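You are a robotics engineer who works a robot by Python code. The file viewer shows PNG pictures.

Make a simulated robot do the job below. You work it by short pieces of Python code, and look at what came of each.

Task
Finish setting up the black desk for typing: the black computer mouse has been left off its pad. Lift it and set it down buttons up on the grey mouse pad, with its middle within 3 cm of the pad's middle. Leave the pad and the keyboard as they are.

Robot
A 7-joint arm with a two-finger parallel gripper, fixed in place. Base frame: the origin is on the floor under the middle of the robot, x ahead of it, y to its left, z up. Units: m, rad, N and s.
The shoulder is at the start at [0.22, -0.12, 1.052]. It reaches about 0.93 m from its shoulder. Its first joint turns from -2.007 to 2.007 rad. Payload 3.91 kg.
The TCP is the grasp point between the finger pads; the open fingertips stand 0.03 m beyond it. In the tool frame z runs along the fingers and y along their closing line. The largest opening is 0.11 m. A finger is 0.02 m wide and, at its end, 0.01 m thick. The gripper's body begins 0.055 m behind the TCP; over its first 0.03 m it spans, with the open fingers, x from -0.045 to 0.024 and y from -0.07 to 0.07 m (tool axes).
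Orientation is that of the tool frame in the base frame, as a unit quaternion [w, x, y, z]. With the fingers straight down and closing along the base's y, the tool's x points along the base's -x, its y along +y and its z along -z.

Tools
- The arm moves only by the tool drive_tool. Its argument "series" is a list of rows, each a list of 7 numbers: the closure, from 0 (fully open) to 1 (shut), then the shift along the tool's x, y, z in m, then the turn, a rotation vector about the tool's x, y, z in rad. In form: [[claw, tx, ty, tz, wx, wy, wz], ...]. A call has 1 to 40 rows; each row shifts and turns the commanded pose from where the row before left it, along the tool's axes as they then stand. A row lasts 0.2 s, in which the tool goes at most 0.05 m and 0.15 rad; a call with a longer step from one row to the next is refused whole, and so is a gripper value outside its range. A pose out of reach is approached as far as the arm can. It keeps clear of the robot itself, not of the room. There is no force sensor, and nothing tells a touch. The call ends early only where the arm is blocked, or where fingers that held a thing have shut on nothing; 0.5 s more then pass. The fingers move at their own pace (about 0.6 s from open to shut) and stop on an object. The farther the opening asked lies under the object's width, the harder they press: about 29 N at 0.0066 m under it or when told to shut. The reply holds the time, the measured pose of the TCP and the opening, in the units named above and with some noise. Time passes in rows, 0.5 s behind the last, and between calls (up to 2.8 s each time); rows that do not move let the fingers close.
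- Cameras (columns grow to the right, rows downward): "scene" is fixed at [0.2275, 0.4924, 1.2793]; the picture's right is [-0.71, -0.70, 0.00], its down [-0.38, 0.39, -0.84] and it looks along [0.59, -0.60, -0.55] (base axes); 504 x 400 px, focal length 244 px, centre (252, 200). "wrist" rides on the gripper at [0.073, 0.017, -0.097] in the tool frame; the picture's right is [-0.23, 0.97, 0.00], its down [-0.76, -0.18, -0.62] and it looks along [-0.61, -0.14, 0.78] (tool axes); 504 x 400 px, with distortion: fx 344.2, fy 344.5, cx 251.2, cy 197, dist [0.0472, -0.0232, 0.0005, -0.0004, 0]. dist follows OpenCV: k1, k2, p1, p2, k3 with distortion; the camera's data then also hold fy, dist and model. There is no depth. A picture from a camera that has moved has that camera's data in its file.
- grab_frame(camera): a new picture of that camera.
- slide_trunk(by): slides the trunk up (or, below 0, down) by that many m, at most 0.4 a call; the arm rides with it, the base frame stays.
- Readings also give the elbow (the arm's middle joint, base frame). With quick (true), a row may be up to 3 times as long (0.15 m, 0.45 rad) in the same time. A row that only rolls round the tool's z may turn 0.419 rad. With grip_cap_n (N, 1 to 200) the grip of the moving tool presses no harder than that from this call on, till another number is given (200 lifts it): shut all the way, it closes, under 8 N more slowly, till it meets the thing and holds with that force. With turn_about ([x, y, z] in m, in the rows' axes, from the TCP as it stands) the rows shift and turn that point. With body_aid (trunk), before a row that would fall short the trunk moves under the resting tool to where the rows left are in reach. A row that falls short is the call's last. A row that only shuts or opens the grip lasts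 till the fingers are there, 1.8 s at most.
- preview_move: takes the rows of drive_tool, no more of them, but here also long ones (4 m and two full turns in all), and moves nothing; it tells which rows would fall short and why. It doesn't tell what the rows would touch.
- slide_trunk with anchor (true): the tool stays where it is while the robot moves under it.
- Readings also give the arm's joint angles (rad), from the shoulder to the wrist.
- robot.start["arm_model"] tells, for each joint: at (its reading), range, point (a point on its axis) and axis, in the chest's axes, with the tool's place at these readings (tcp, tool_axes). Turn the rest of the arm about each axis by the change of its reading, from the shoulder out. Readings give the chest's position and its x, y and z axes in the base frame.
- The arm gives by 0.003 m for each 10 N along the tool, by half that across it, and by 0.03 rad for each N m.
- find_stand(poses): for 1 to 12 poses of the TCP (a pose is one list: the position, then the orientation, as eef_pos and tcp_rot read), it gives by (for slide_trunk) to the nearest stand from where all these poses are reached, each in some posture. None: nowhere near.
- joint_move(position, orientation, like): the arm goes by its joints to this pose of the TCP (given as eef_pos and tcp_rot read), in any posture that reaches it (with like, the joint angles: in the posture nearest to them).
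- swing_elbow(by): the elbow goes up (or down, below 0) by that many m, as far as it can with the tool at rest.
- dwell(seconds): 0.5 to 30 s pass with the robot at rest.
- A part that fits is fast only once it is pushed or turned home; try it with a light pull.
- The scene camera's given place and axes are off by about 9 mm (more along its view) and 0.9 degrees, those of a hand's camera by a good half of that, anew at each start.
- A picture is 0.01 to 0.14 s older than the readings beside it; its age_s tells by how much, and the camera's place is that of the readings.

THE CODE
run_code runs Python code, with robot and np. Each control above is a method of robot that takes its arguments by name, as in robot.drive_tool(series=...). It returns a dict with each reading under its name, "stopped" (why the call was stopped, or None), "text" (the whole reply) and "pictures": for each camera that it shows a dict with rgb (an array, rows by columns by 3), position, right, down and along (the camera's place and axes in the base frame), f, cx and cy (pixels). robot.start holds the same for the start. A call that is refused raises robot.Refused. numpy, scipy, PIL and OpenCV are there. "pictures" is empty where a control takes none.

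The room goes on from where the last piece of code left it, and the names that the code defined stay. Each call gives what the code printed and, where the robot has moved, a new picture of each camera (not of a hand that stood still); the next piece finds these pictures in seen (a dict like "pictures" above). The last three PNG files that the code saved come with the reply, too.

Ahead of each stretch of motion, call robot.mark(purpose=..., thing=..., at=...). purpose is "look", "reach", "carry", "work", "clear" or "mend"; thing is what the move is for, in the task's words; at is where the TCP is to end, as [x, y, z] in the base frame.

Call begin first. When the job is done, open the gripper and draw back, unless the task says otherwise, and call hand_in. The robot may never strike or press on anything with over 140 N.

Request:
begin()

```text
The code runs in /workdir/runs/start0.
time_s: 0.0
eef_pos: [0.631, -0.2199, 0.9355]
tcp_rot: [-0.001, -0.001, 1.0, 0.0]
grip_width: 0.11
joint angles: [0.035, 0.415, -0.243, 2.082, 0.159, 0.661, -0.382]
elbow: [0.4092, -0.1346, 1.3856]
trunk travel left (down, up): [-0.627, 0.363]
chest position: [0.22, -0.0007, 1.051]
chest axes: [[1.0, -0.0002, -0.0009], [0.0002, 1.0, 0.0006], [0.0009, -0.0006, 1.0]]
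at 0 s; pictures: scene, wrist
```

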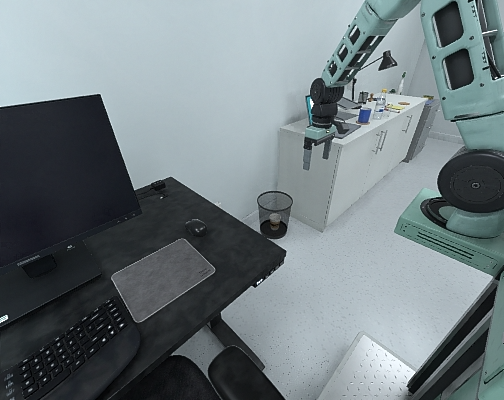

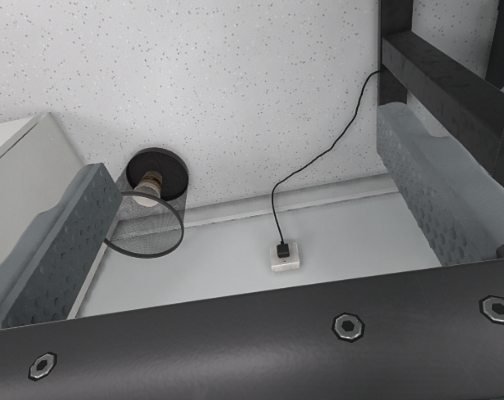

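```python
import numpy as np, cv2
from PIL import Image
s=robot.start
print({k:v for k,v in s.items() if k not in('pictures',)})
for c,p in s['pictures'].items():
    print(c,{k:v for k,v in p.items() if k!='rgb'})
im=s['pictures']['scene']['rgb']
Image.fromarray(im).resize((1512,1200),Image.LANCZOS).save('scene0.png')
crop=im[180:330,100:300]
g=(255*(crop/255.)**0.55).astype(np.uint8)
Image.fromarray(g).resize((1400,1050),Image.BICUBIC).save('crop0.png')
```

```text
{'stopped': None, 'text': 'time_s: 0.0\neef_pos: [0.631, -0.2199, 0.9355]\ntcp_rot: [-0.001, -0.001, 1.0, 0.0]\ngrip_width: 0.11\njoint angles: [0.035, 0.415, -0.243, 2.082, 0.159, 0.661, -0.382]\nelbow: [0.4092, -0.1346, 1.3856]\ntrunk travel left (down, up): [-0.627, 0.363]\nchest position: [0.22, -0.0007, 1.051]\nchest axes: [[1.0, -0.0002, -0.0009], [0.0002, 1.0, 0.0006], [0.0009, -0.0006, 1.0]]', 'time_s': 0.0, 'eef_pos': [0.631, -0.2199, 0.9355], 'tcp_rot': [-0.001, -0.001, 1.0, 0.0], 'grip_width': 0.11, 'joint angles': [0.035, 0.415, -0.243, 2.082, 0.159, 0.661, -0.382], 'elbow': [0.4092, -0.1346, 1.3856], 'trunk travel left (down, up)': [-0.627, 0.363], 'chest position': [0.22, -0.0007, 1.051], 'chest axes': [[1.0, -0.0002, -0.0009], [0.0002, 1.0, 0.0006], [0.0009, -0.0006, 1.0]], 'arm_model': {'at': [0.0356, 0.41504, -0.24208, 2.08218, 0.15813, 0.66113, -0.38275], 'range': [[-1.95477, 1.95477], [-0.31416, 2.70526], [-2.56563, 2.56563], [0.03491, 2.56563], [-2.86234, 2.86234], [-2.00713, 2.00713], [-3.00197, 3.00197]], 'point': [[-0.0009, -0.1194, -0.0995], [-0.001, -0.1194, 0.0005], [0.0451, -0.1209, 0.1053], [0.1859, -0.1349, 0.335], [0.2774, -0.1654, 0.2727], [0.4086, -0.2183, 0.0912], [0.4087, -0.2183, 0.0212]], 'axis': [[0.0009, -0.0006, -1.0], [0.0356, 0.9994, -0.0006], [0.4021, -0.0138, 0.9155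], [0.2539, 0.9624, -0.097], [0.5703, -0.23, -0.7886], [0.3737, 0.9275, -0.0002], [0.0009, -0.0006, -1.0]], 'slides': [False, False, False, False, False, False, False], 'tcp': [0.4088, -0.2184, -0.1138], 'tool_axes': [[-1.0, 0.0003, -0.0009], [0.0003, 1.0, -0.0006], [0.0009, -0.0006, -1.0]]}}
scene {'position': array([0.2275, 0.4924, 1.2793]), 'right': array([-0.7137, -0.7004,  0.    ]), 'down': array([-0.3819,  0.3891, -0.8383]), 'along': array([ 0.5872, -0.5983, -0.5452]), 'f': 243.6, 'cx': 252.0, 'cy': 200.0, 'age_s': 0.128}
wrist {'position': array([ 0.5577, -0.2041,  1.0342]), 'right': array([2.269e-01, 9.739e-01, 7.000e-04]), 'down': array([ 0.7612, -0.1778,  0.6237]), 'along': array([ 0.6075, -0.141 , -0.7817]), 'f': 344.2, 'cx': 251.2, 'cy': 197.0, 'fy': 344.5, 'dist': array([ 0.0472, -0.0232,  0.0005, -0.0004,  0.    ]), 'model': 'radial', 'age_s': 0.055}
at 0 s; pictures: scene0.png, crop0.png
```

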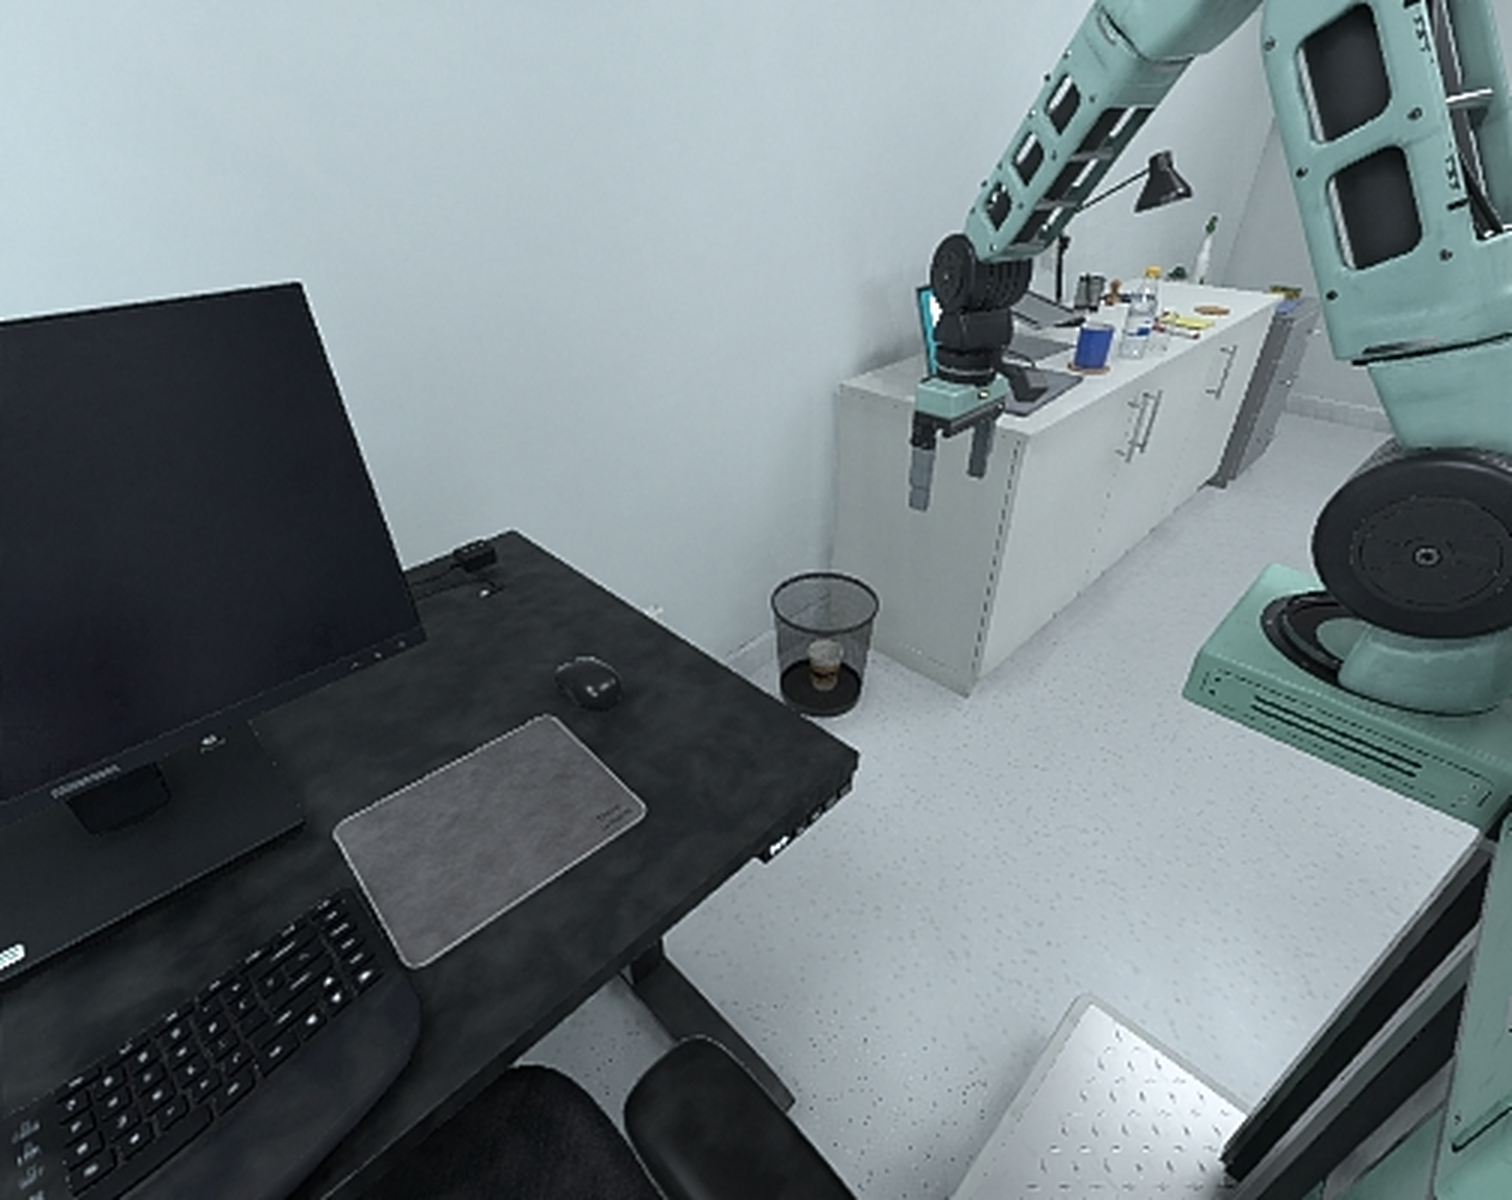

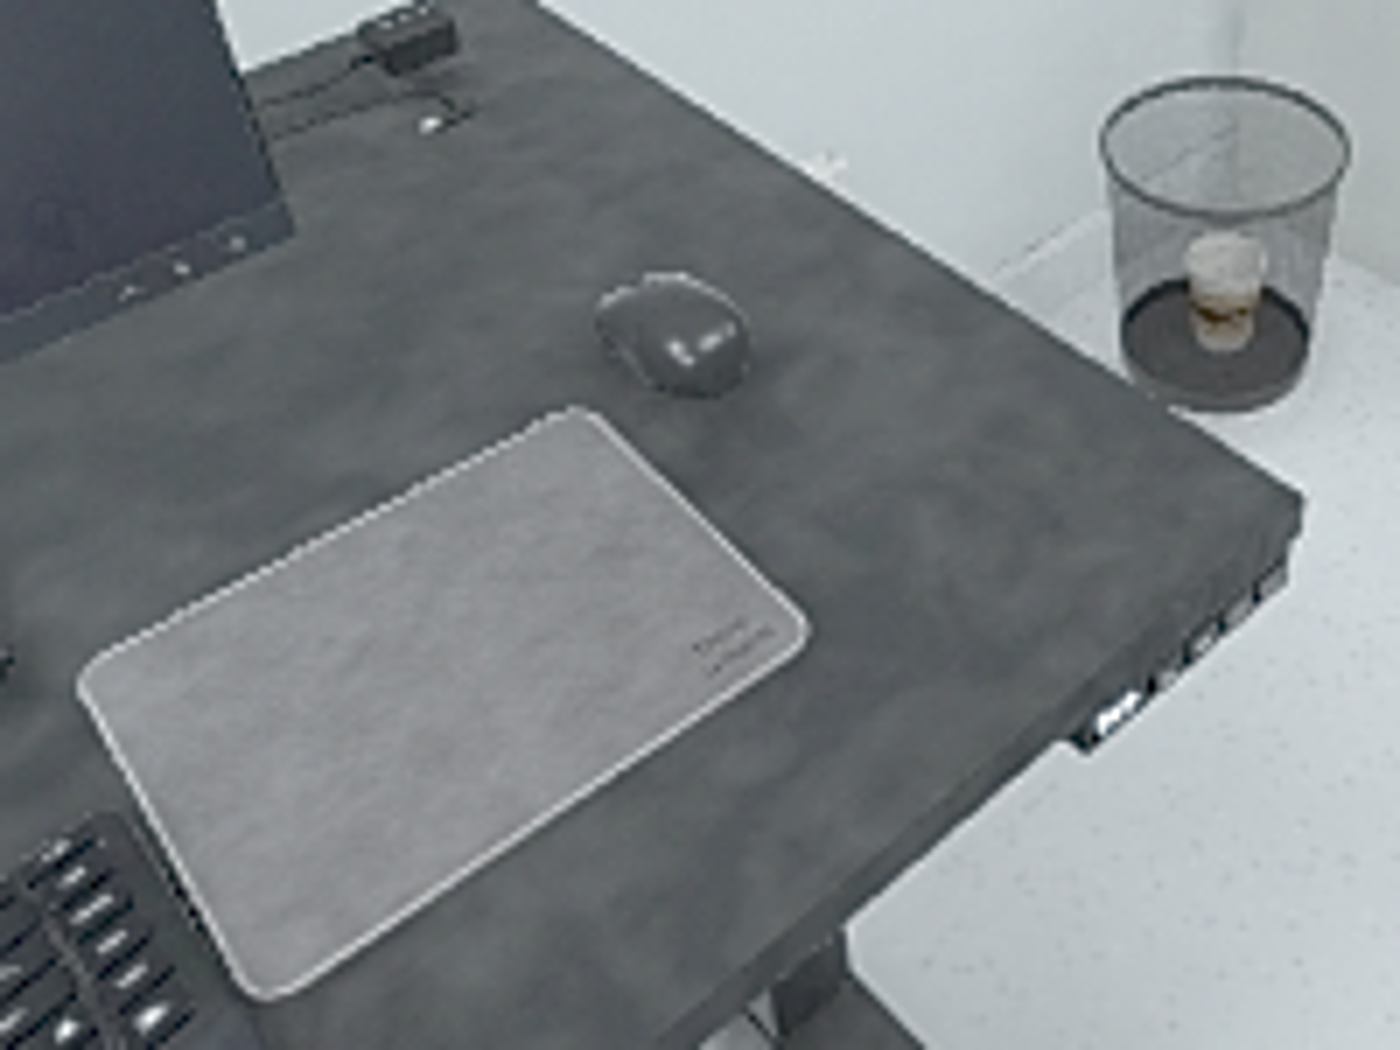

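```python
def ray(p,u,v):
    if 'dist' in p:
        K=np.array([[p['f'],0,p['cx']],[0,p['fy'],p['cy']],[0,0,1]])
        x,y=cv2.undistortPoints(np.array([[[u,v]]],float),K,np.array(p['dist']))[0,0]
    else:
        x,y=(u-p['cx'])/p['f'],(v-p['cy'])/p['f']
    d=x*np.array(p['right'])+y*np.array(p['down'])+np.array(p['along'])
    return np.array(p['position']),d/np.linalg.norm(d)
def onz(p,u,v,z):
    o,d=ray(p,u,v); return o+d*(z-o[2])/d[2]
def proj(p,P):
    P=np.atleast_2d(P)-np.array(p['position'])
    c=np.stack([P@p['right'],P@p['down'],P@p['along']],1)
    if 'dist' in p:
        K=np.array([[p['f'],0,p['cx']],[0,p['fy'],p['cy']],[0,0,1]])
        return cv2.projectPoints(c,np.zeros(3),np.zeros(3),K,np.array(p['dist']))[0][:,0]
    return c[:,:2]/c[:,2:]*p['f']+[p['cx'],p['cy']]
np.set_printoptions(precision=4,suppress=True)
S0=s['pictures']['scene']; W0=s['pictures']['wrist']
c2=lambda x,y:(100+x/7,180+y/7)
pts={'mouse':c2(675,335),'padA':c2(578,398),'padB':c2(822,632),'padC':c2(257,1012),'padD':c2(68,678),'deskFR':c2(1303,495),'deskBR':(171,177),'deskF':(110,396),'monBR':(142,212),'monTR':(100,94)}
for z in (0.65,0.72,0.78,0.85):
    print(z)
    for k,(u,v) in pts.items(): print('  ',k,onz(S0,u,v,z+(0.02 if k=='mouse' else 0)))
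fr=[robot.grab_frame(camera='scene') for i in range(8)]
print(fr[0].keys())
av=np.mean([f['pictures']['scene']['rgb'].astype(float) for f in fr],0)
SAV=av
def cropsave(im,x0,y0,x1,y1,sc,name,gam=0.55):
    c=im[y0:y1,x0:x1].astype(float)
    g=(255*(c/255.)**gam).clip(0,255).astype(np.uint8)
    Image.fromarray(g).resize(((x1-x0)*sc,(y1-y0)*sc),Image.BICUBIC).save(name)
cropsave(av,170,205,225,250,20,'m.png')
cropsave(av,240,240,300,300,16,'d.png',0.8)
print(proj(S0,[[0.631,-0.2199+0.06,0.9055],[0.631,-0.2199-0.06,0.9055]])*3)
```

```text
0.65
   mouse [0.8988 0.1179 0.67  ]
   padA [0.9137 0.1742 0.65  ]
   padB [0.6899 0.1833 0.65  ]
   padC [0.699  0.4486 0.65  ]
   padD [0.9142 0.4408 0.65  ]
   deskFR [ 0.5839 -0.0457  0.65  ]
   deskBR [ 1.3895 -0.0506  0.65  ]
   deskF [0.5866 0.5559 0.65  ]
   monBR [1.1832 0.2104 0.65  ]
   monTR [ 4.4085 -0.6606  0.65  ]
0.72
   mouse [0.8217 0.1609 0.74  ]
   padA [0.8374 0.2096 0.72  ]
   padB [0.6384 0.2177 0.72  ]
   padC [0.6465 0.4534 0.72  ]
   padD [0.8378 0.4465 0.72  ]
   deskFR [0.5443 0.0141 0.72  ]
   deskBR [1.2603 0.0098 0.72  ]
   deskF [0.5466 0.5488 0.72  ]
   monBR [1.0769 0.2417 0.72  ]
   monTR [ 3.9434 -0.5324  0.72  ]
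0.78
   mouse [0.7556 0.1978 0.8   ]
   padA [0.772  0.2399 0.78  ]
   padB [0.5944 0.2471 0.78  ]
   padC [0.6016 0.4576 0.78  ]
   padD [0.7724 0.4514 0.78  ]
   deskFR [0.5103 0.0654 0.78  ]
   deskBR [1.1495 0.0616 0.78  ]
   deskF [0.5124 0.5428 0.78  ]
   monBR [0.9857 0.2686 0.78  ]
   monTR [ 3.5448 -0.4224  0.78  ]
0.85
   mouse [0.6785 0.2408 0.87  ]
   padA [0.6956 0.2753 0.85  ]
   padB [0.5429 0.2815 0.85  ]
   padC [0.5491 0.4625 0.85  ]
   padD [0.696  0.4572 0.85  ]
   deskFR [0.4707 0.1253 0.85  ]
   deskBR [1.0202 0.122  0.85  ]
   deskF [0.4725 0.5357 0.85  ]
   monBR [0.8794 0.3    0.85  ]
   monTR [ 3.0797 -0.2942  0.85  ]
dict_keys(['stopped', 'text', 'taken', 'pictures'])
[[904.5279 516.8508]
 [960.7515 485.6669]]
at 0 s; pictures: m.png, d.png
```

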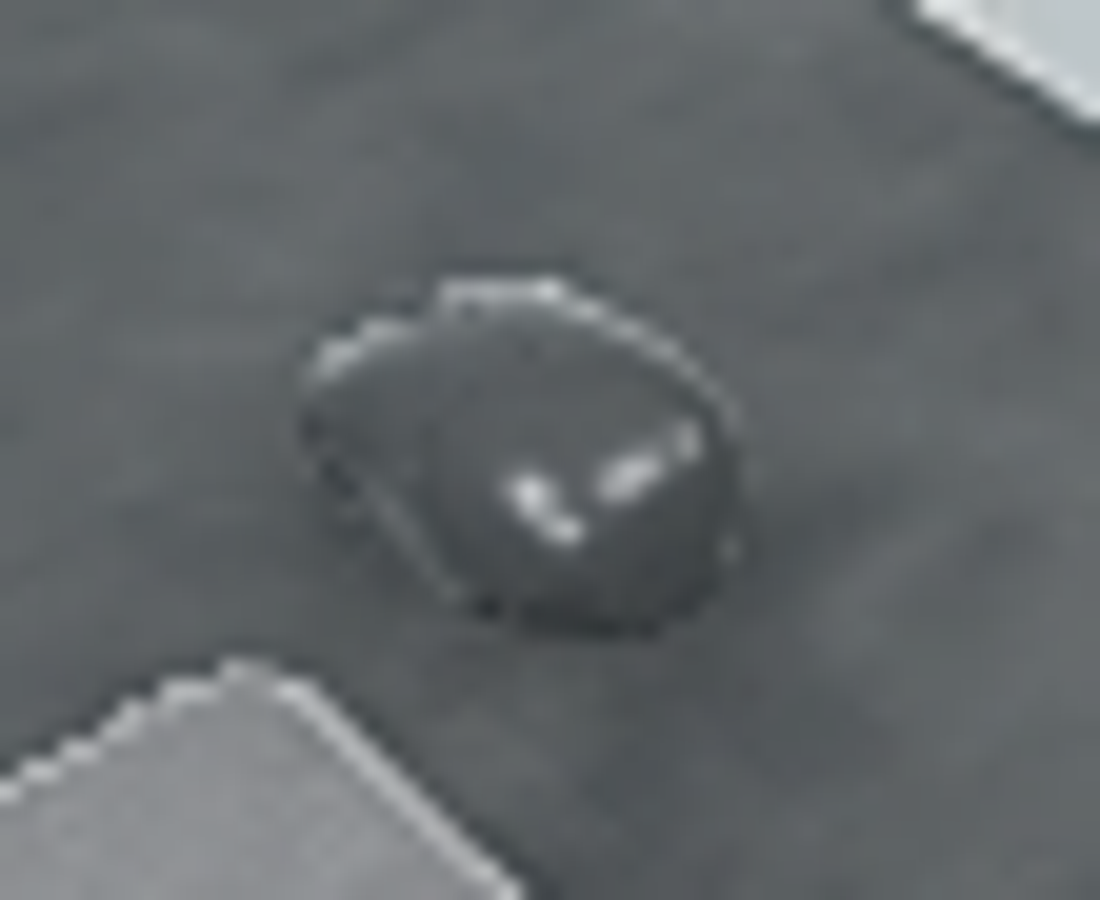

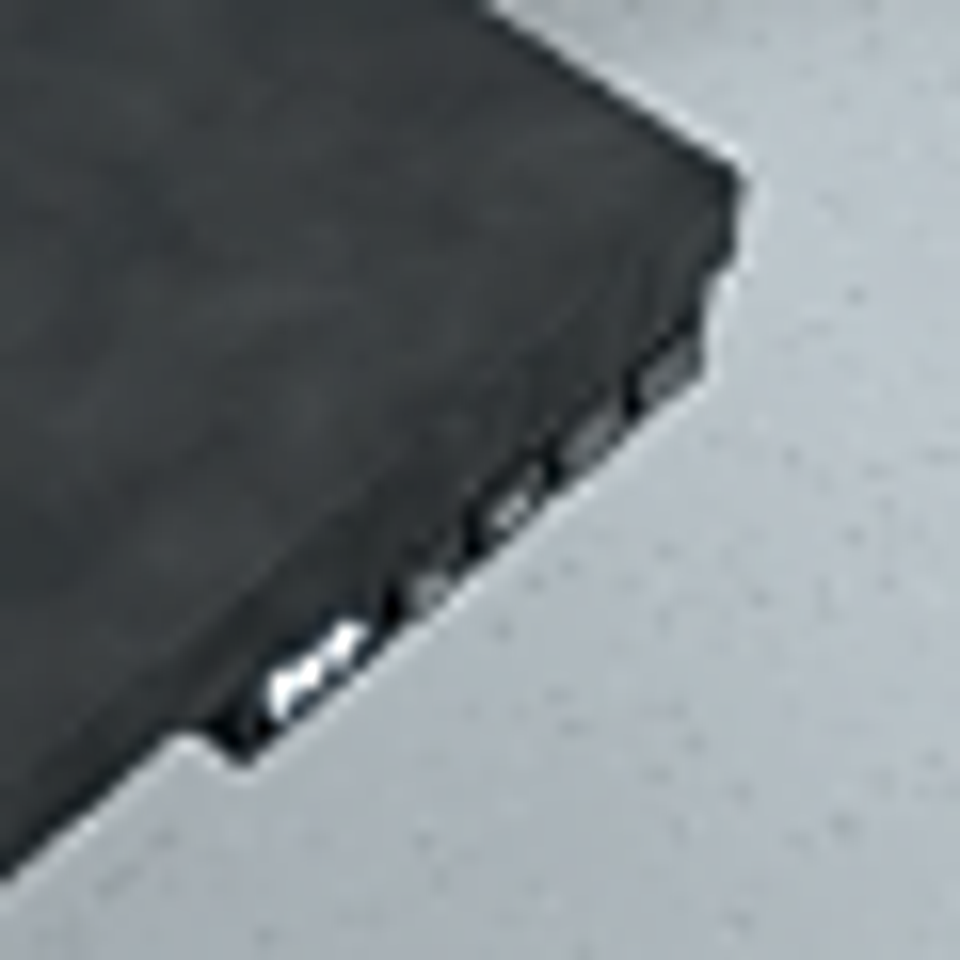

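```python
cropsave(W0['rgb'],340,0,504,220,6,'w.png',0.6)
for uv in [(300,200),(200,217),(380,188),(490,70),(500,20),(396,10),(381,30),(411,10)]:
    print(uv,onz(W0,*uv,0),onz(W0,*uv,0.72))
```

```text
(300, 200) [ 1.4188 -0.2102  0.    ] [ 0.8193 -0.206   0.72  ]
(200, 217) [ 1.4147 -0.6146  0.    ] [ 0.8181 -0.3288  0.72  ]
(380, 188) [1.4291 0.0889 0.    ] [ 0.8224 -0.1151  0.72  ]
(490, 70) [1.0572 0.3984 0.    ] [ 0.7095 -0.021   0.72  ]
(500, 20) [0.9212 0.3984 0.    ] [ 0.6681 -0.021   0.72  ]
(396, 10) [0.831  0.1276 0.    ] [ 0.6407 -0.1033  0.72  ]
(381, 30) [0.8716 0.0895 0.    ] [ 0.6531 -0.1149  0.72  ]
(411, 10) [0.8403 0.166  0.    ] [ 0.6436 -0.0917  0.72  ]
at 0 s; pictures: w.png
```

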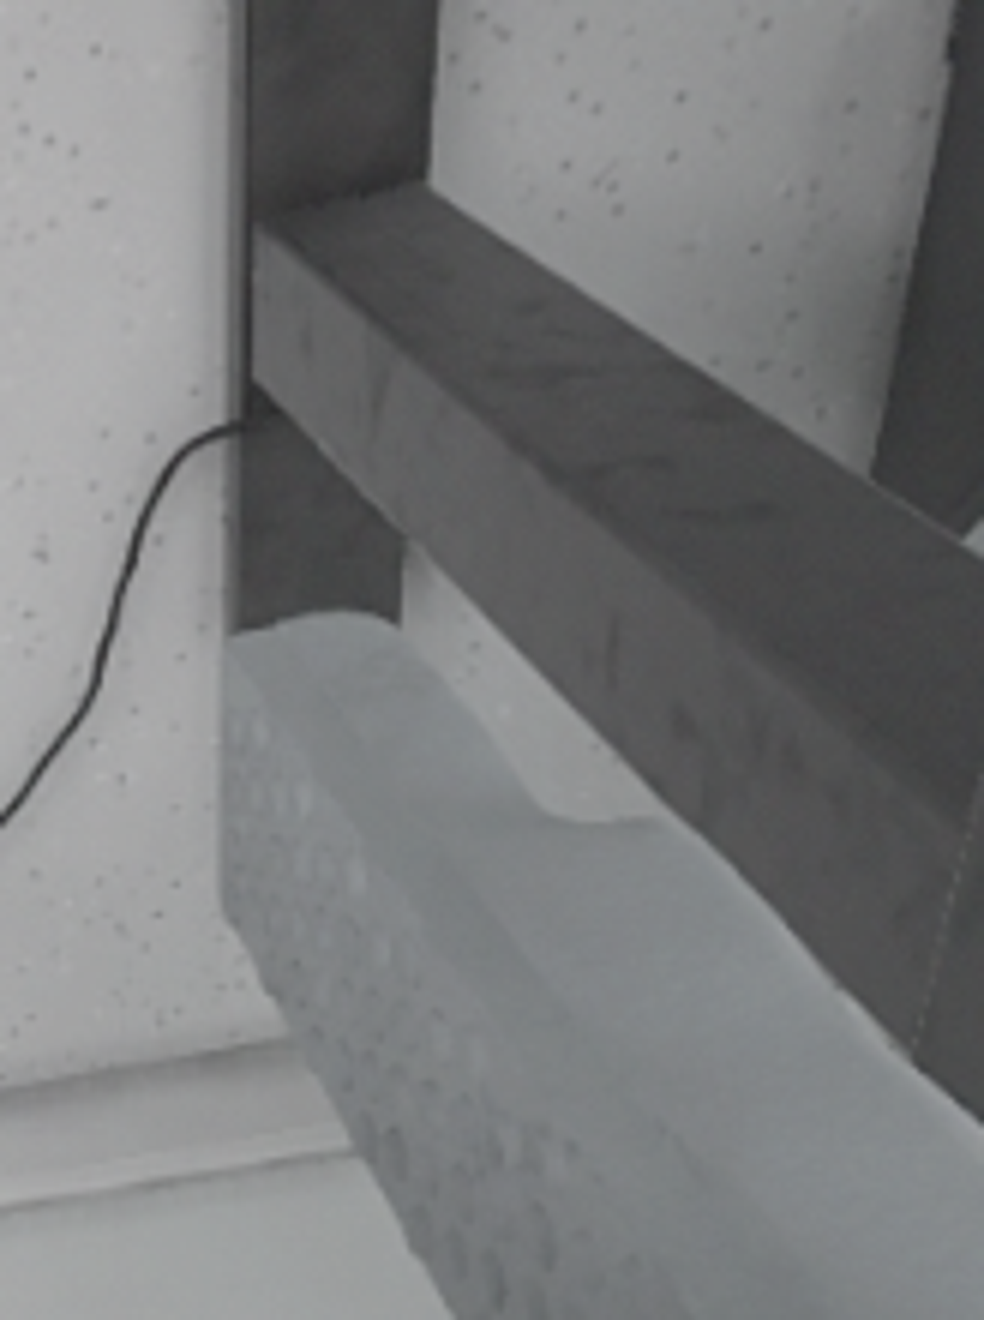

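```python
from scipy.spatial.transform import Rotation as R, Slerp
def q2R(q): return R.from_quat([q[1],q[2],q[3],q[0]])
def R2q(r):
    x,y,z,w=r.as_quat(); return [w,x,y,z]
DOWN=R.from_matrix(np.diag([-1.,1,-1]))
def ori(yaw): return R.from_euler('z',yaw)*DOWN
def rows_from(p0,r0,poses,claws):
    out=[];p=np.array(p0,float);r=r0
    for (pp,rr),c in zip(poses,claws):
        out.append([float(c)]+list(map(float,r.inv().apply(np.array(pp)-p)))+list(map(float,(r.inv()*rr).as_rotvec())))
        p=np.array(pp);r=rr
    return out
def ease(n):
    t=np.arange(1,n+1)/n; return 0.5-0.5*np.cos(np.pi*t)
def bez(P,t):
    P=[np.array(p,float) for p in P]
    while len(P)>1: P=[a*(1-t)+b*t for a,b in zip(P[:-1],P[1:])]
    return P[0]
def path(P,r0,r1,n):
    sl=Slerp([0,1],R.concatenate([r0,r1]))
    return [(bez(P,t),sl(min(t,1))) for t in ease(n)]
print(onz(W0,498,152,0.72),onz(W0,498,152,0.68),onz(W0,503,128,0.68),onz(W0,492.5,177,0.68))
for z in (0.65,0.70,0.75):
    m=onz(S0,*pts['mouse'],z+0.02); pc=np.mean([onz(S0,*pts['pad'+k],z) for k in 'ABCD'],0)
    ps=[list(m[:2])+[z+0.035],list(m[:2])+[z+0.12],list(pc[:2])+[z+0.035],list(pc[:2])+[z+0.15]]
    print(z,m,pc,robot.find_stand(poses=[list(map(float,p))+[0,0,1,0] for p in ps])['text'])
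```

```text
[0.8019 0.0032 0.72  ] [0.833  0.0296 0.68  ] [0.8009 0.0286 0.68  ] [0.87   0.0304 0.68  ]
0.65 [0.8988 0.1179 0.67  ] [0.8042 0.3117 0.65  ] by: None
0.7 [0.8438 0.1486 0.72  ] [0.7584 0.3261 0.7   ] by: None
0.75 [0.7887 0.1794 0.77  ] [0.7126 0.3404 0.75  ] by: 0.0
at 0 s; pictures: scene, wrist
```

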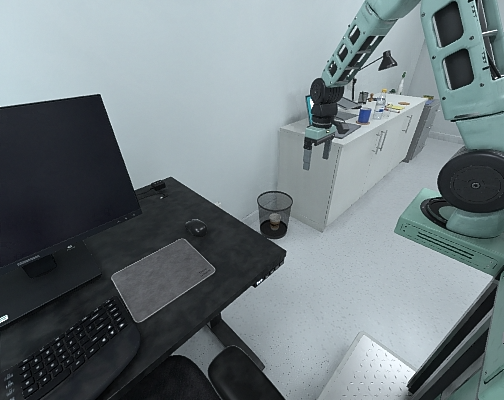

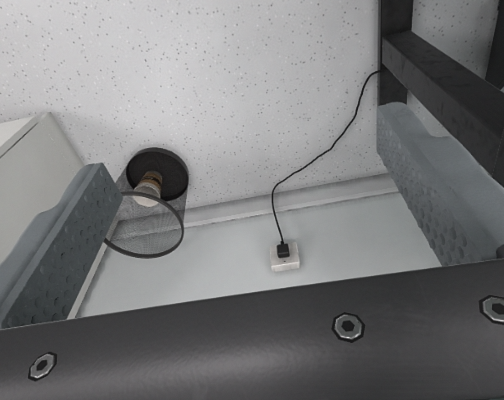

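```python
def ori(yaw,tilt=0): return R.from_euler('z',yaw)*R.from_euler('y',-tilt)*DOWN
print(ori(0,0.3).as_matrix())
for z in (0.69,0.71):
  m=onz(S0,*pts['mouse'],z+0.02); pc=np.mean([onz(S0,*pts['pad'+k],z) for k in 'ABCD'],0)
  for t in (0,8,15,22):
    ps=[list(m[:2])+[z+0.035],list(m[:2])+[z+0.12],list(pc[:2])+[z+0.035],list(pc[:2])+[z+0.15]]
    print(z,t,[robot.find_stand(poses=[list(map(float,p))+list(map(float,R2q(ori(0,np.radians(t)))))])['text'] for p in ps])
p0=np.array(s['eef_pos']); r0=q2R(s['tcp_rot'])
P1=np.array([0.765,0.125,0.87]); r1=ori(0,np.radians(5))
poses=path([p0,[0.67,-0.03,0.94],P1],r0,r1,14)
rows=rows_from(p0,r0,poses,[0]*14)
print(np.abs(np.array(rows)).max(0), robot.preview_move(series=rows)['text'])
```

```text
[[-0.9553  0.      0.2955]
 [ 0.      1.      0.    ]
 [-0.2955  0.     -0.9553]]
0.69 0 ['by: -0.1', 'by: None', 'by: None', 'by: None']
0.69 8 ['by: -0.1', 'by: 0.0', 'by: -0.1', 'by: 0.0']
0.69 15 ['by: -0.1', 'by: 0.0', 'by: -0.1', 'by: 0.0']
0.69 22 ['by: -0.1', 'by: 0.0', 'by: -0.1', 'by: 0.0']
0.71 0 ['by: -0.1', 'by: 0.0', 'by: None', 'by: None']
0.71 8 ['by: -0.1', 'by: 0.0', 'by: -0.1', 'by: 0.0']
0.71 15 ['by: -0.1', 'by: 0.0', 'by: -0.1', 'by: 0.0']
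0.71 22 ['by: -0.1', 'by: 0.0', 'by: -0.1', 'by: 0.0']
[0.     0.0156 0.0388 0.0109 0.     0.0099 0.0002] every row is in reach
at 0 s; pictures: scene, wrist
```

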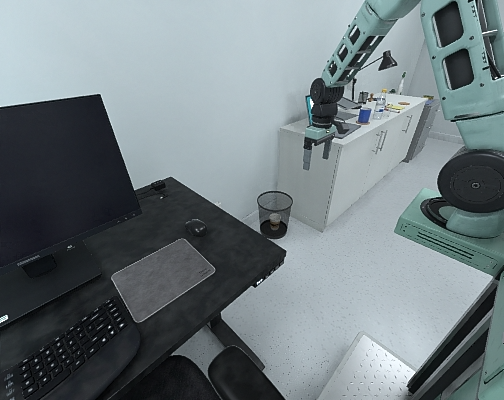

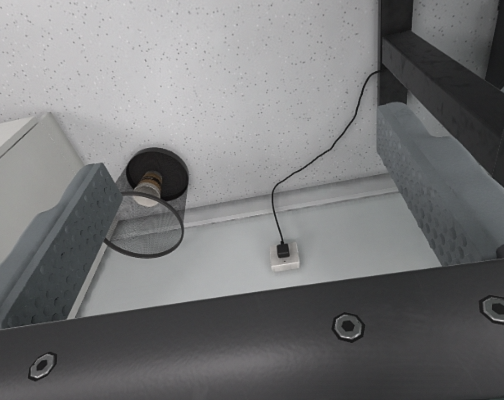

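```python
z=0.71
m=onz(S0,*pts['mouse'],z+0.02); pc=np.mean([onz(S0,*pts['pad'+k],z) for k in 'ABCD'],0)
for t in (8,12,16,25):
    rr=ori(0,np.radians(t))
    ps=[(P1,r1),([m[0]-0.02,m[1],z+0.10],rr),([m[0],m[1],z+0.06],rr),([m[0],m[1],z+0.035],rr),([m[0],m[1],z+0.09],rr),([pc[0],pc[1],z+0.09],rr),([pc[0],pc[1],z+0.038],rr),([pc[0]-0.03,pc[1],z+0.16],rr)]
    print(t,robot.preview_move(series=rows_from(p0,r0,ps,[0]*len(ps)))['text'])
```

```text
8 every row is in reach
12 every row is in reach
16 every row is in reach
25 every row is in reach
at 0 s; pictures: scene, wrist
```

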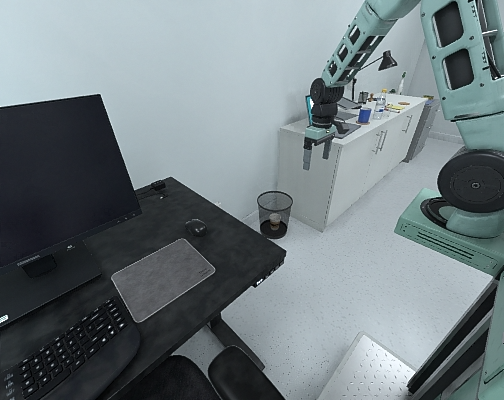

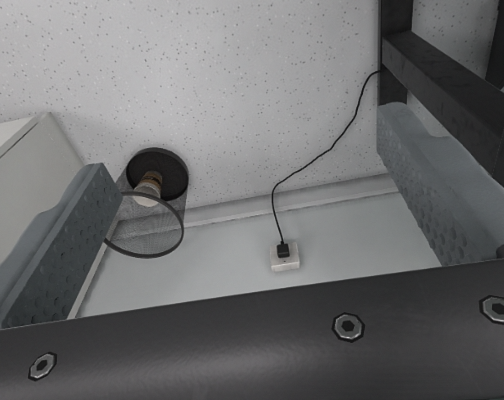

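```python
P1=np.array([0.78,0.135,0.865]); r1=ori(0,np.radians(7))
poses=path([p0,[0.70,0.0,0.94],P1],r0,r1,14)
rows=rows_from(p0,r0,poses,[0]*14)
print(np.linalg.norm(np.array(rows)[:,1:4],axis=1).max())
robot.mark(purpose='reach',thing='black computer mouse',at=[0.83,0.155,0.75])
a=robot.drive_tool(series=rows); print(a['text'])
```

```text
0.044279306007397816
time_s: 4.0
eef_pos: [0.7795, 0.1358, 0.8674]
tcp_rot: [0.061, 0.003, 0.998, 0.0]
grip_width: 0.11
joint angles: [-0.569, 0.876, -0.197, 1.436, 0.147, 0.735, 0.353]
elbow: [0.4927, 0.0426, 1.2686]
joints allow a turn about the tool's z of: [3.142, -4.014]
trunk travel left (down, up): [-0.627, 0.363]
chest position: [0.2217, 0.001, 1.0516]
chest axes: [[1.0, 0.0, -0.0011], [0.0, 1.0, 0.0001], [0.0011, -0.0001, 1.0]]
at 4 s; pictures: scene, wrist
```

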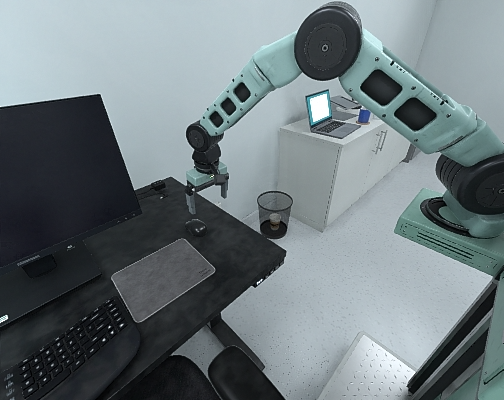

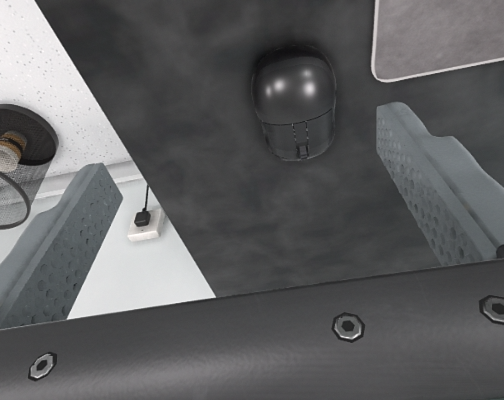

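```python
def avg(cam,n=6):
    fr=[robot.grab_frame(camera=cam)['pictures'][cam] for i in range(n)]
    p=dict(fr[-1]); p['rgb']=np.mean([f['rgb'].astype(float) for f in fr],0)
    for k in ('position','right','down','along'): p[k]=np.mean([f[k] for f in fr],0)
    return p
W1=avg('wrist'); S1=avg('scene'); A1=a
print({k:v for k,v in W1.items() if k!='rgb'})
cropsave(W1['rgb'],230,10,430,180,7,'w1.png',0.6)
cropsave(S1['rgb'],160,160,250,250,12,'s1.png',0.6)
cropsave(SAV,285,120,345,180,16,'s0.png',0.8)
def tri(rs):
    A=sum(np.eye(3)-np.outer(d,d) for o,d in rs); b=sum((np.eye(3)-np.outer(d,d))@o for o,d in rs)
    X=np.linalg.solve(A,b); return X,[np.linalg.norm(np.cross(X-o,d)) for o,d in rs]
print(tri([ray(W1,370,84),ray(S0,*pts['padA'])]))
for z in (0.69,0.71,0.73): print(z,onz(W1,34,0,z),onz(W1,215,297,z),onz(W1,370,84,z),onz(W1,294,103,z+0.02))
```

```text
{'position': array([0.697 , 0.1518, 0.9561]), 'right': array([0.2326, 0.9722, 0.0274]), 'down': array([ 0.68  , -0.1827,  0.7101]), 'along': array([ 0.6954, -0.1466, -0.7035]), 'f': 344.2, 'cx': 251.2, 'cy': 197.0, 'fy': 344.5, 'dist': array([ 0.0472, -0.0232,  0.0005, -0.0004,  0.    ]), 'model': 'radial', 'age_s': 0.032}
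(array([0.8339, 0.2123, 0.7249]), [np.float64(0.0014351897182656422), np.float64(0.0014351897182654668)])
0.69 [ 0.7377 -0.0016  0.69  ] [ 1.1576 -0.0081  0.69  ] [0.8563 0.2224 0.69  ] [0.8456 0.1583 0.71  ]
0.71 [0.7346 0.0099 0.71  ] [1.1229 0.004  0.71  ] [0.8443 0.2171 0.71  ] [0.8335 0.1578 0.73  ]
0.73 [0.7316 0.0215 0.73  ] [1.0883 0.016  0.73  ] [0.8324 0.2118 0.73  ] [0.8214 0.1572 0.75  ]
at 4 s; pictures: w1.png, s1.png, s0.png
```

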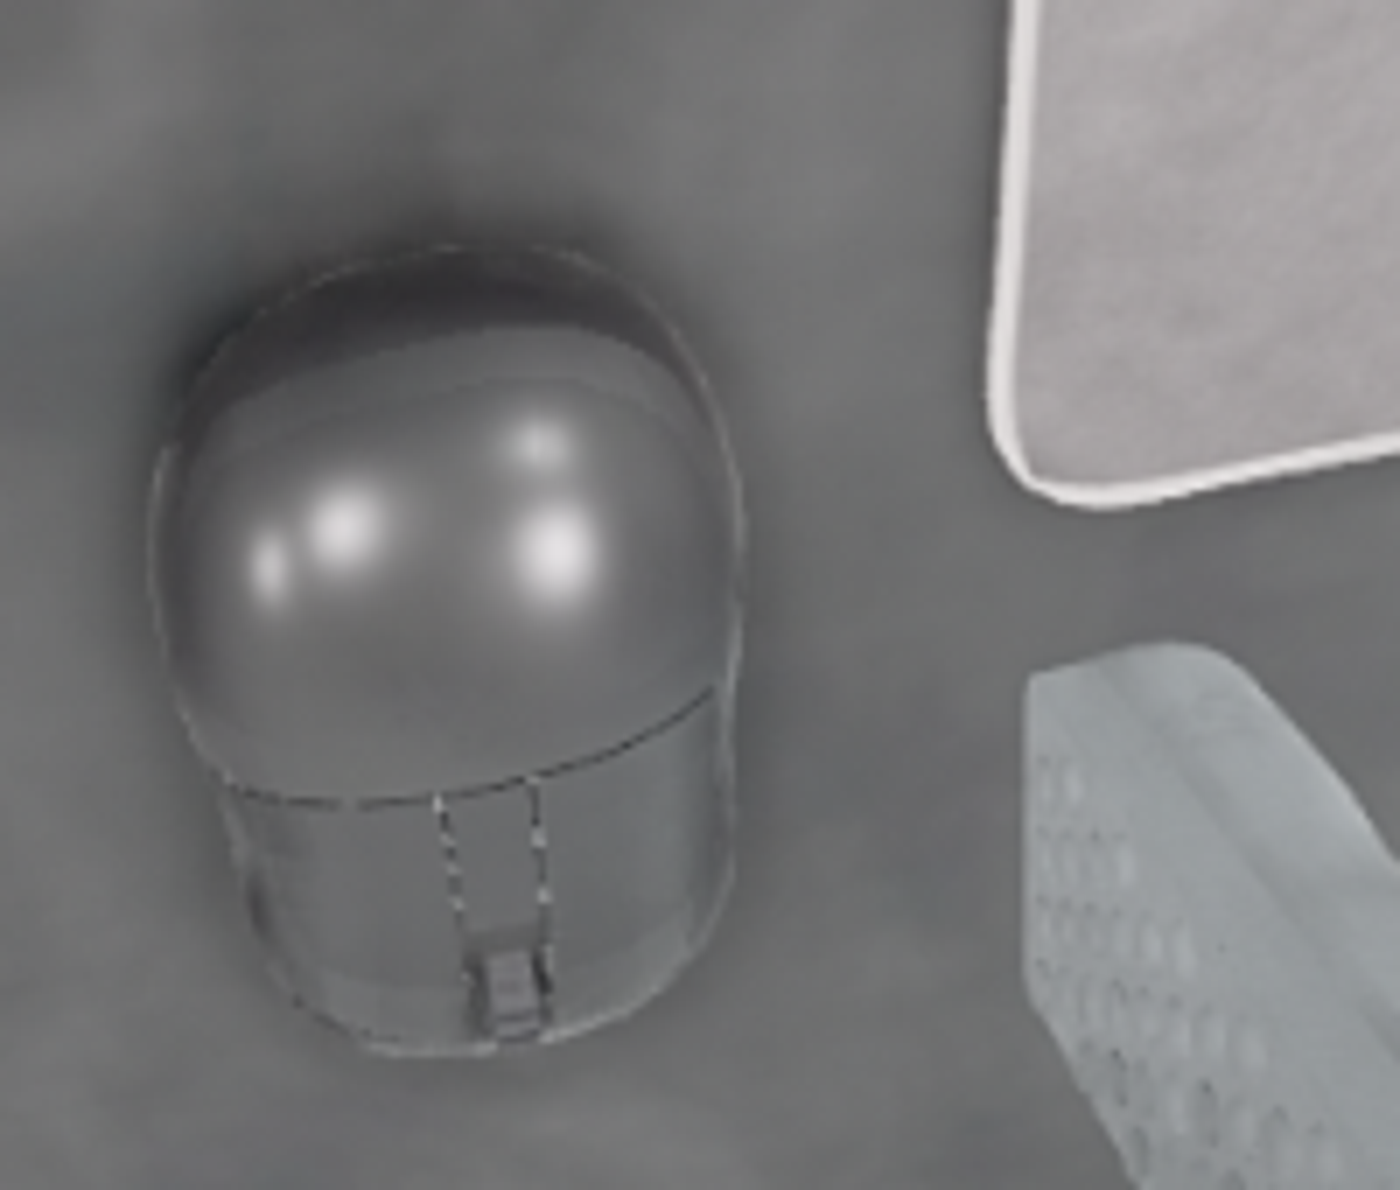

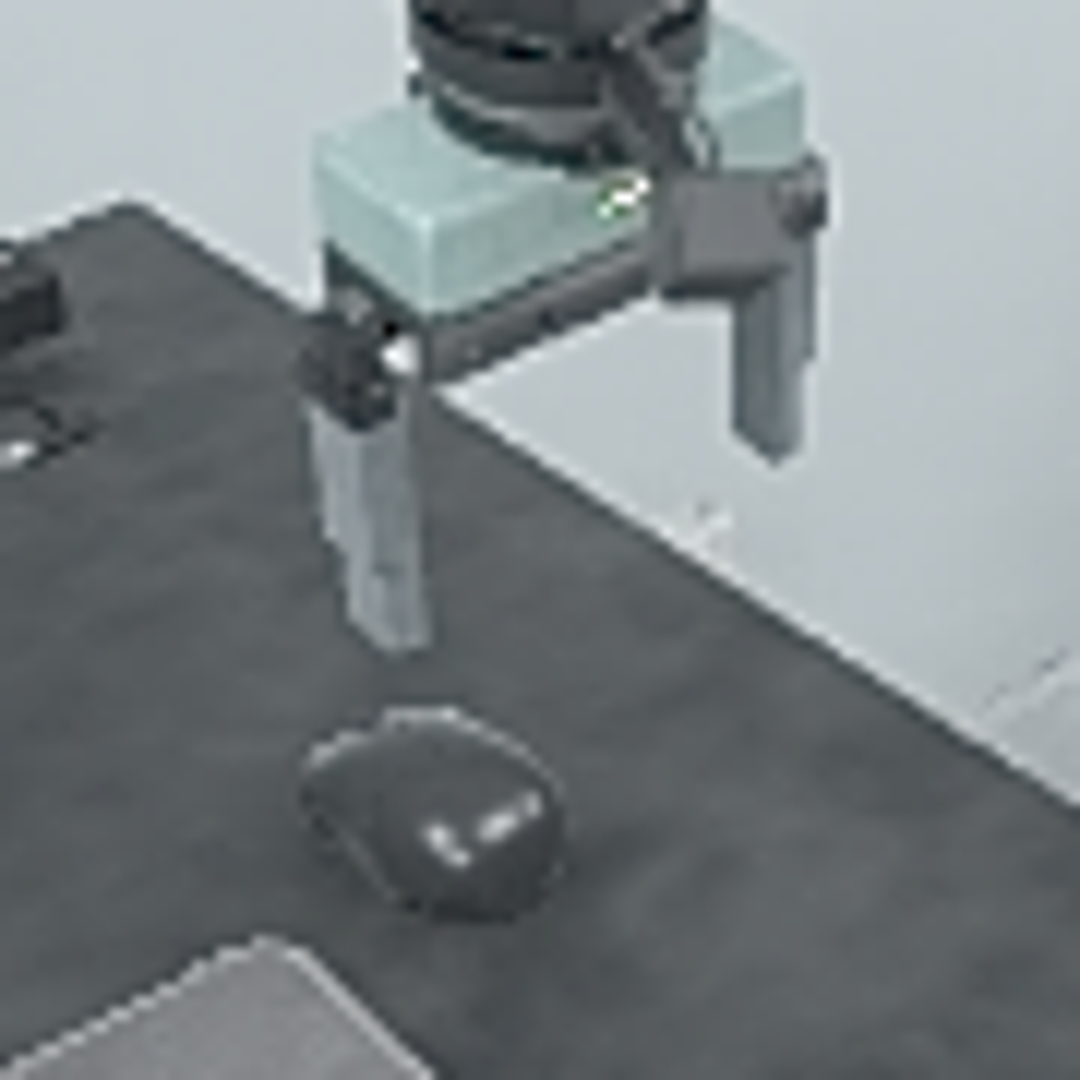

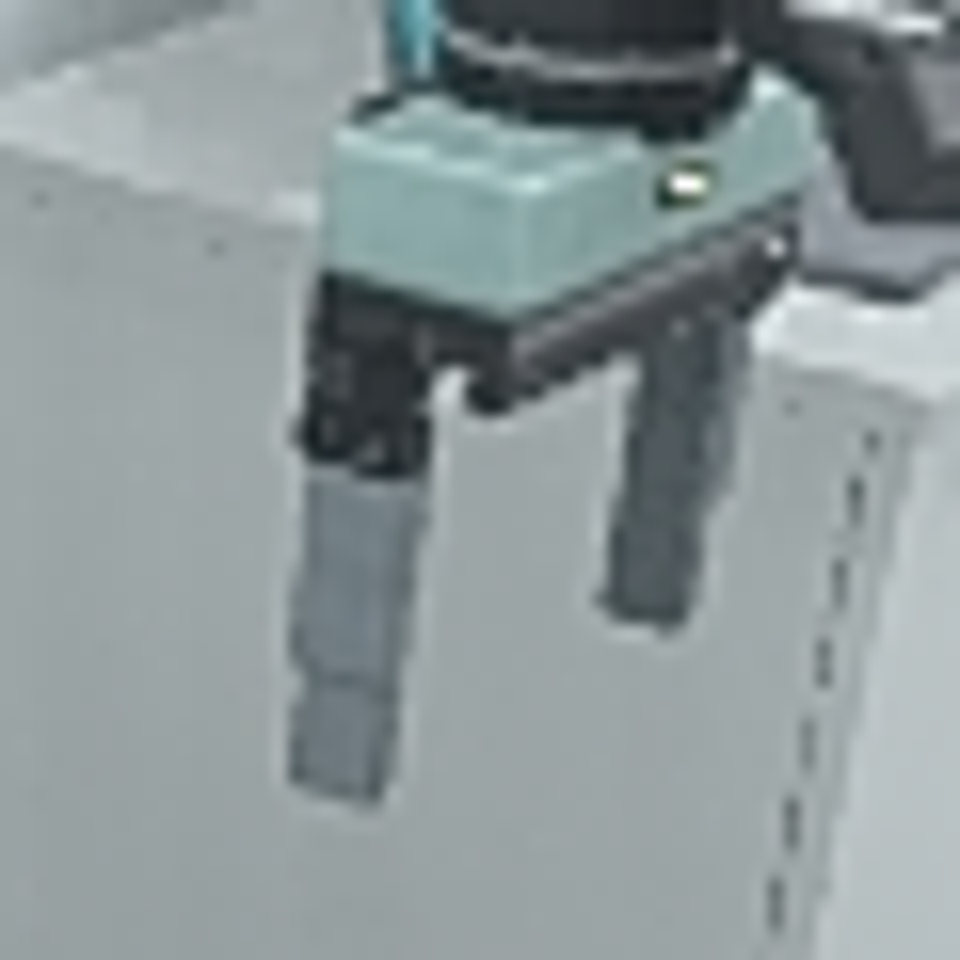

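```python
def tool2base(a,pts): return np.array(a['eef_pos'])+q2R(a['tcp_rot']).apply(pts)
tipsS=[[0,0.065,0.03],[0,-0.055,0.03]]
print(proj(S0,tool2base(s,tipsS)),proj(S0,tool2base(A1,tipsS)))
tipsW=[[0.01,0.055,0.03],[-0.01,0.055,0.03],[0.01,-0.055,0.03],[-0.01,-0.055,0.03]]
print(proj(W1,tool2base(A1,tipsW)))
cropsave(W1['rgb'],70,140,190,260,8,'w1b.png',0.8)
cropsave(W0['rgb'],240,220,320,290,12,'w0b.png',0.8)
def rect(p,z,x0,x1,y0,y1,res=0.0005,gam=0.6):
    xs=np.arange(x1,x0,-res); ys=np.arange(y1,y0,-res)
    X,Y=np.meshgrid(xs,ys,indexing='ij')
    uv=proj(p,np.stack([X.ravel(),Y.ravel(),np.full(X.size,z)],1)).reshape(*X.shape,2).astype(np.float32)
    im=cv2.remap(p['rgb'].astype(np.float32),uv[...,0],uv[...,1],cv2.INTER_CUBIC).clip(0,255)
    return (255*(im/255)**gam).astype(np.uint8)
Image.fromarray(rect(W1,0.735,0.72,0.96,0.04,0.30,0.00025)).save('r.png')
```

```text
[[300.7044 172.7734]
 [319.5175 162.285 ]] [[188.7485 214.5872]
 [219.6335 199.4124]]
[[389.6864  91.2457]
 [388.7651 137.1636]
 [122.7821 148.9324]
 [142.7088 185.7651]]
at 4 s; pictures: w1b.png, w0b.png, r.png
```

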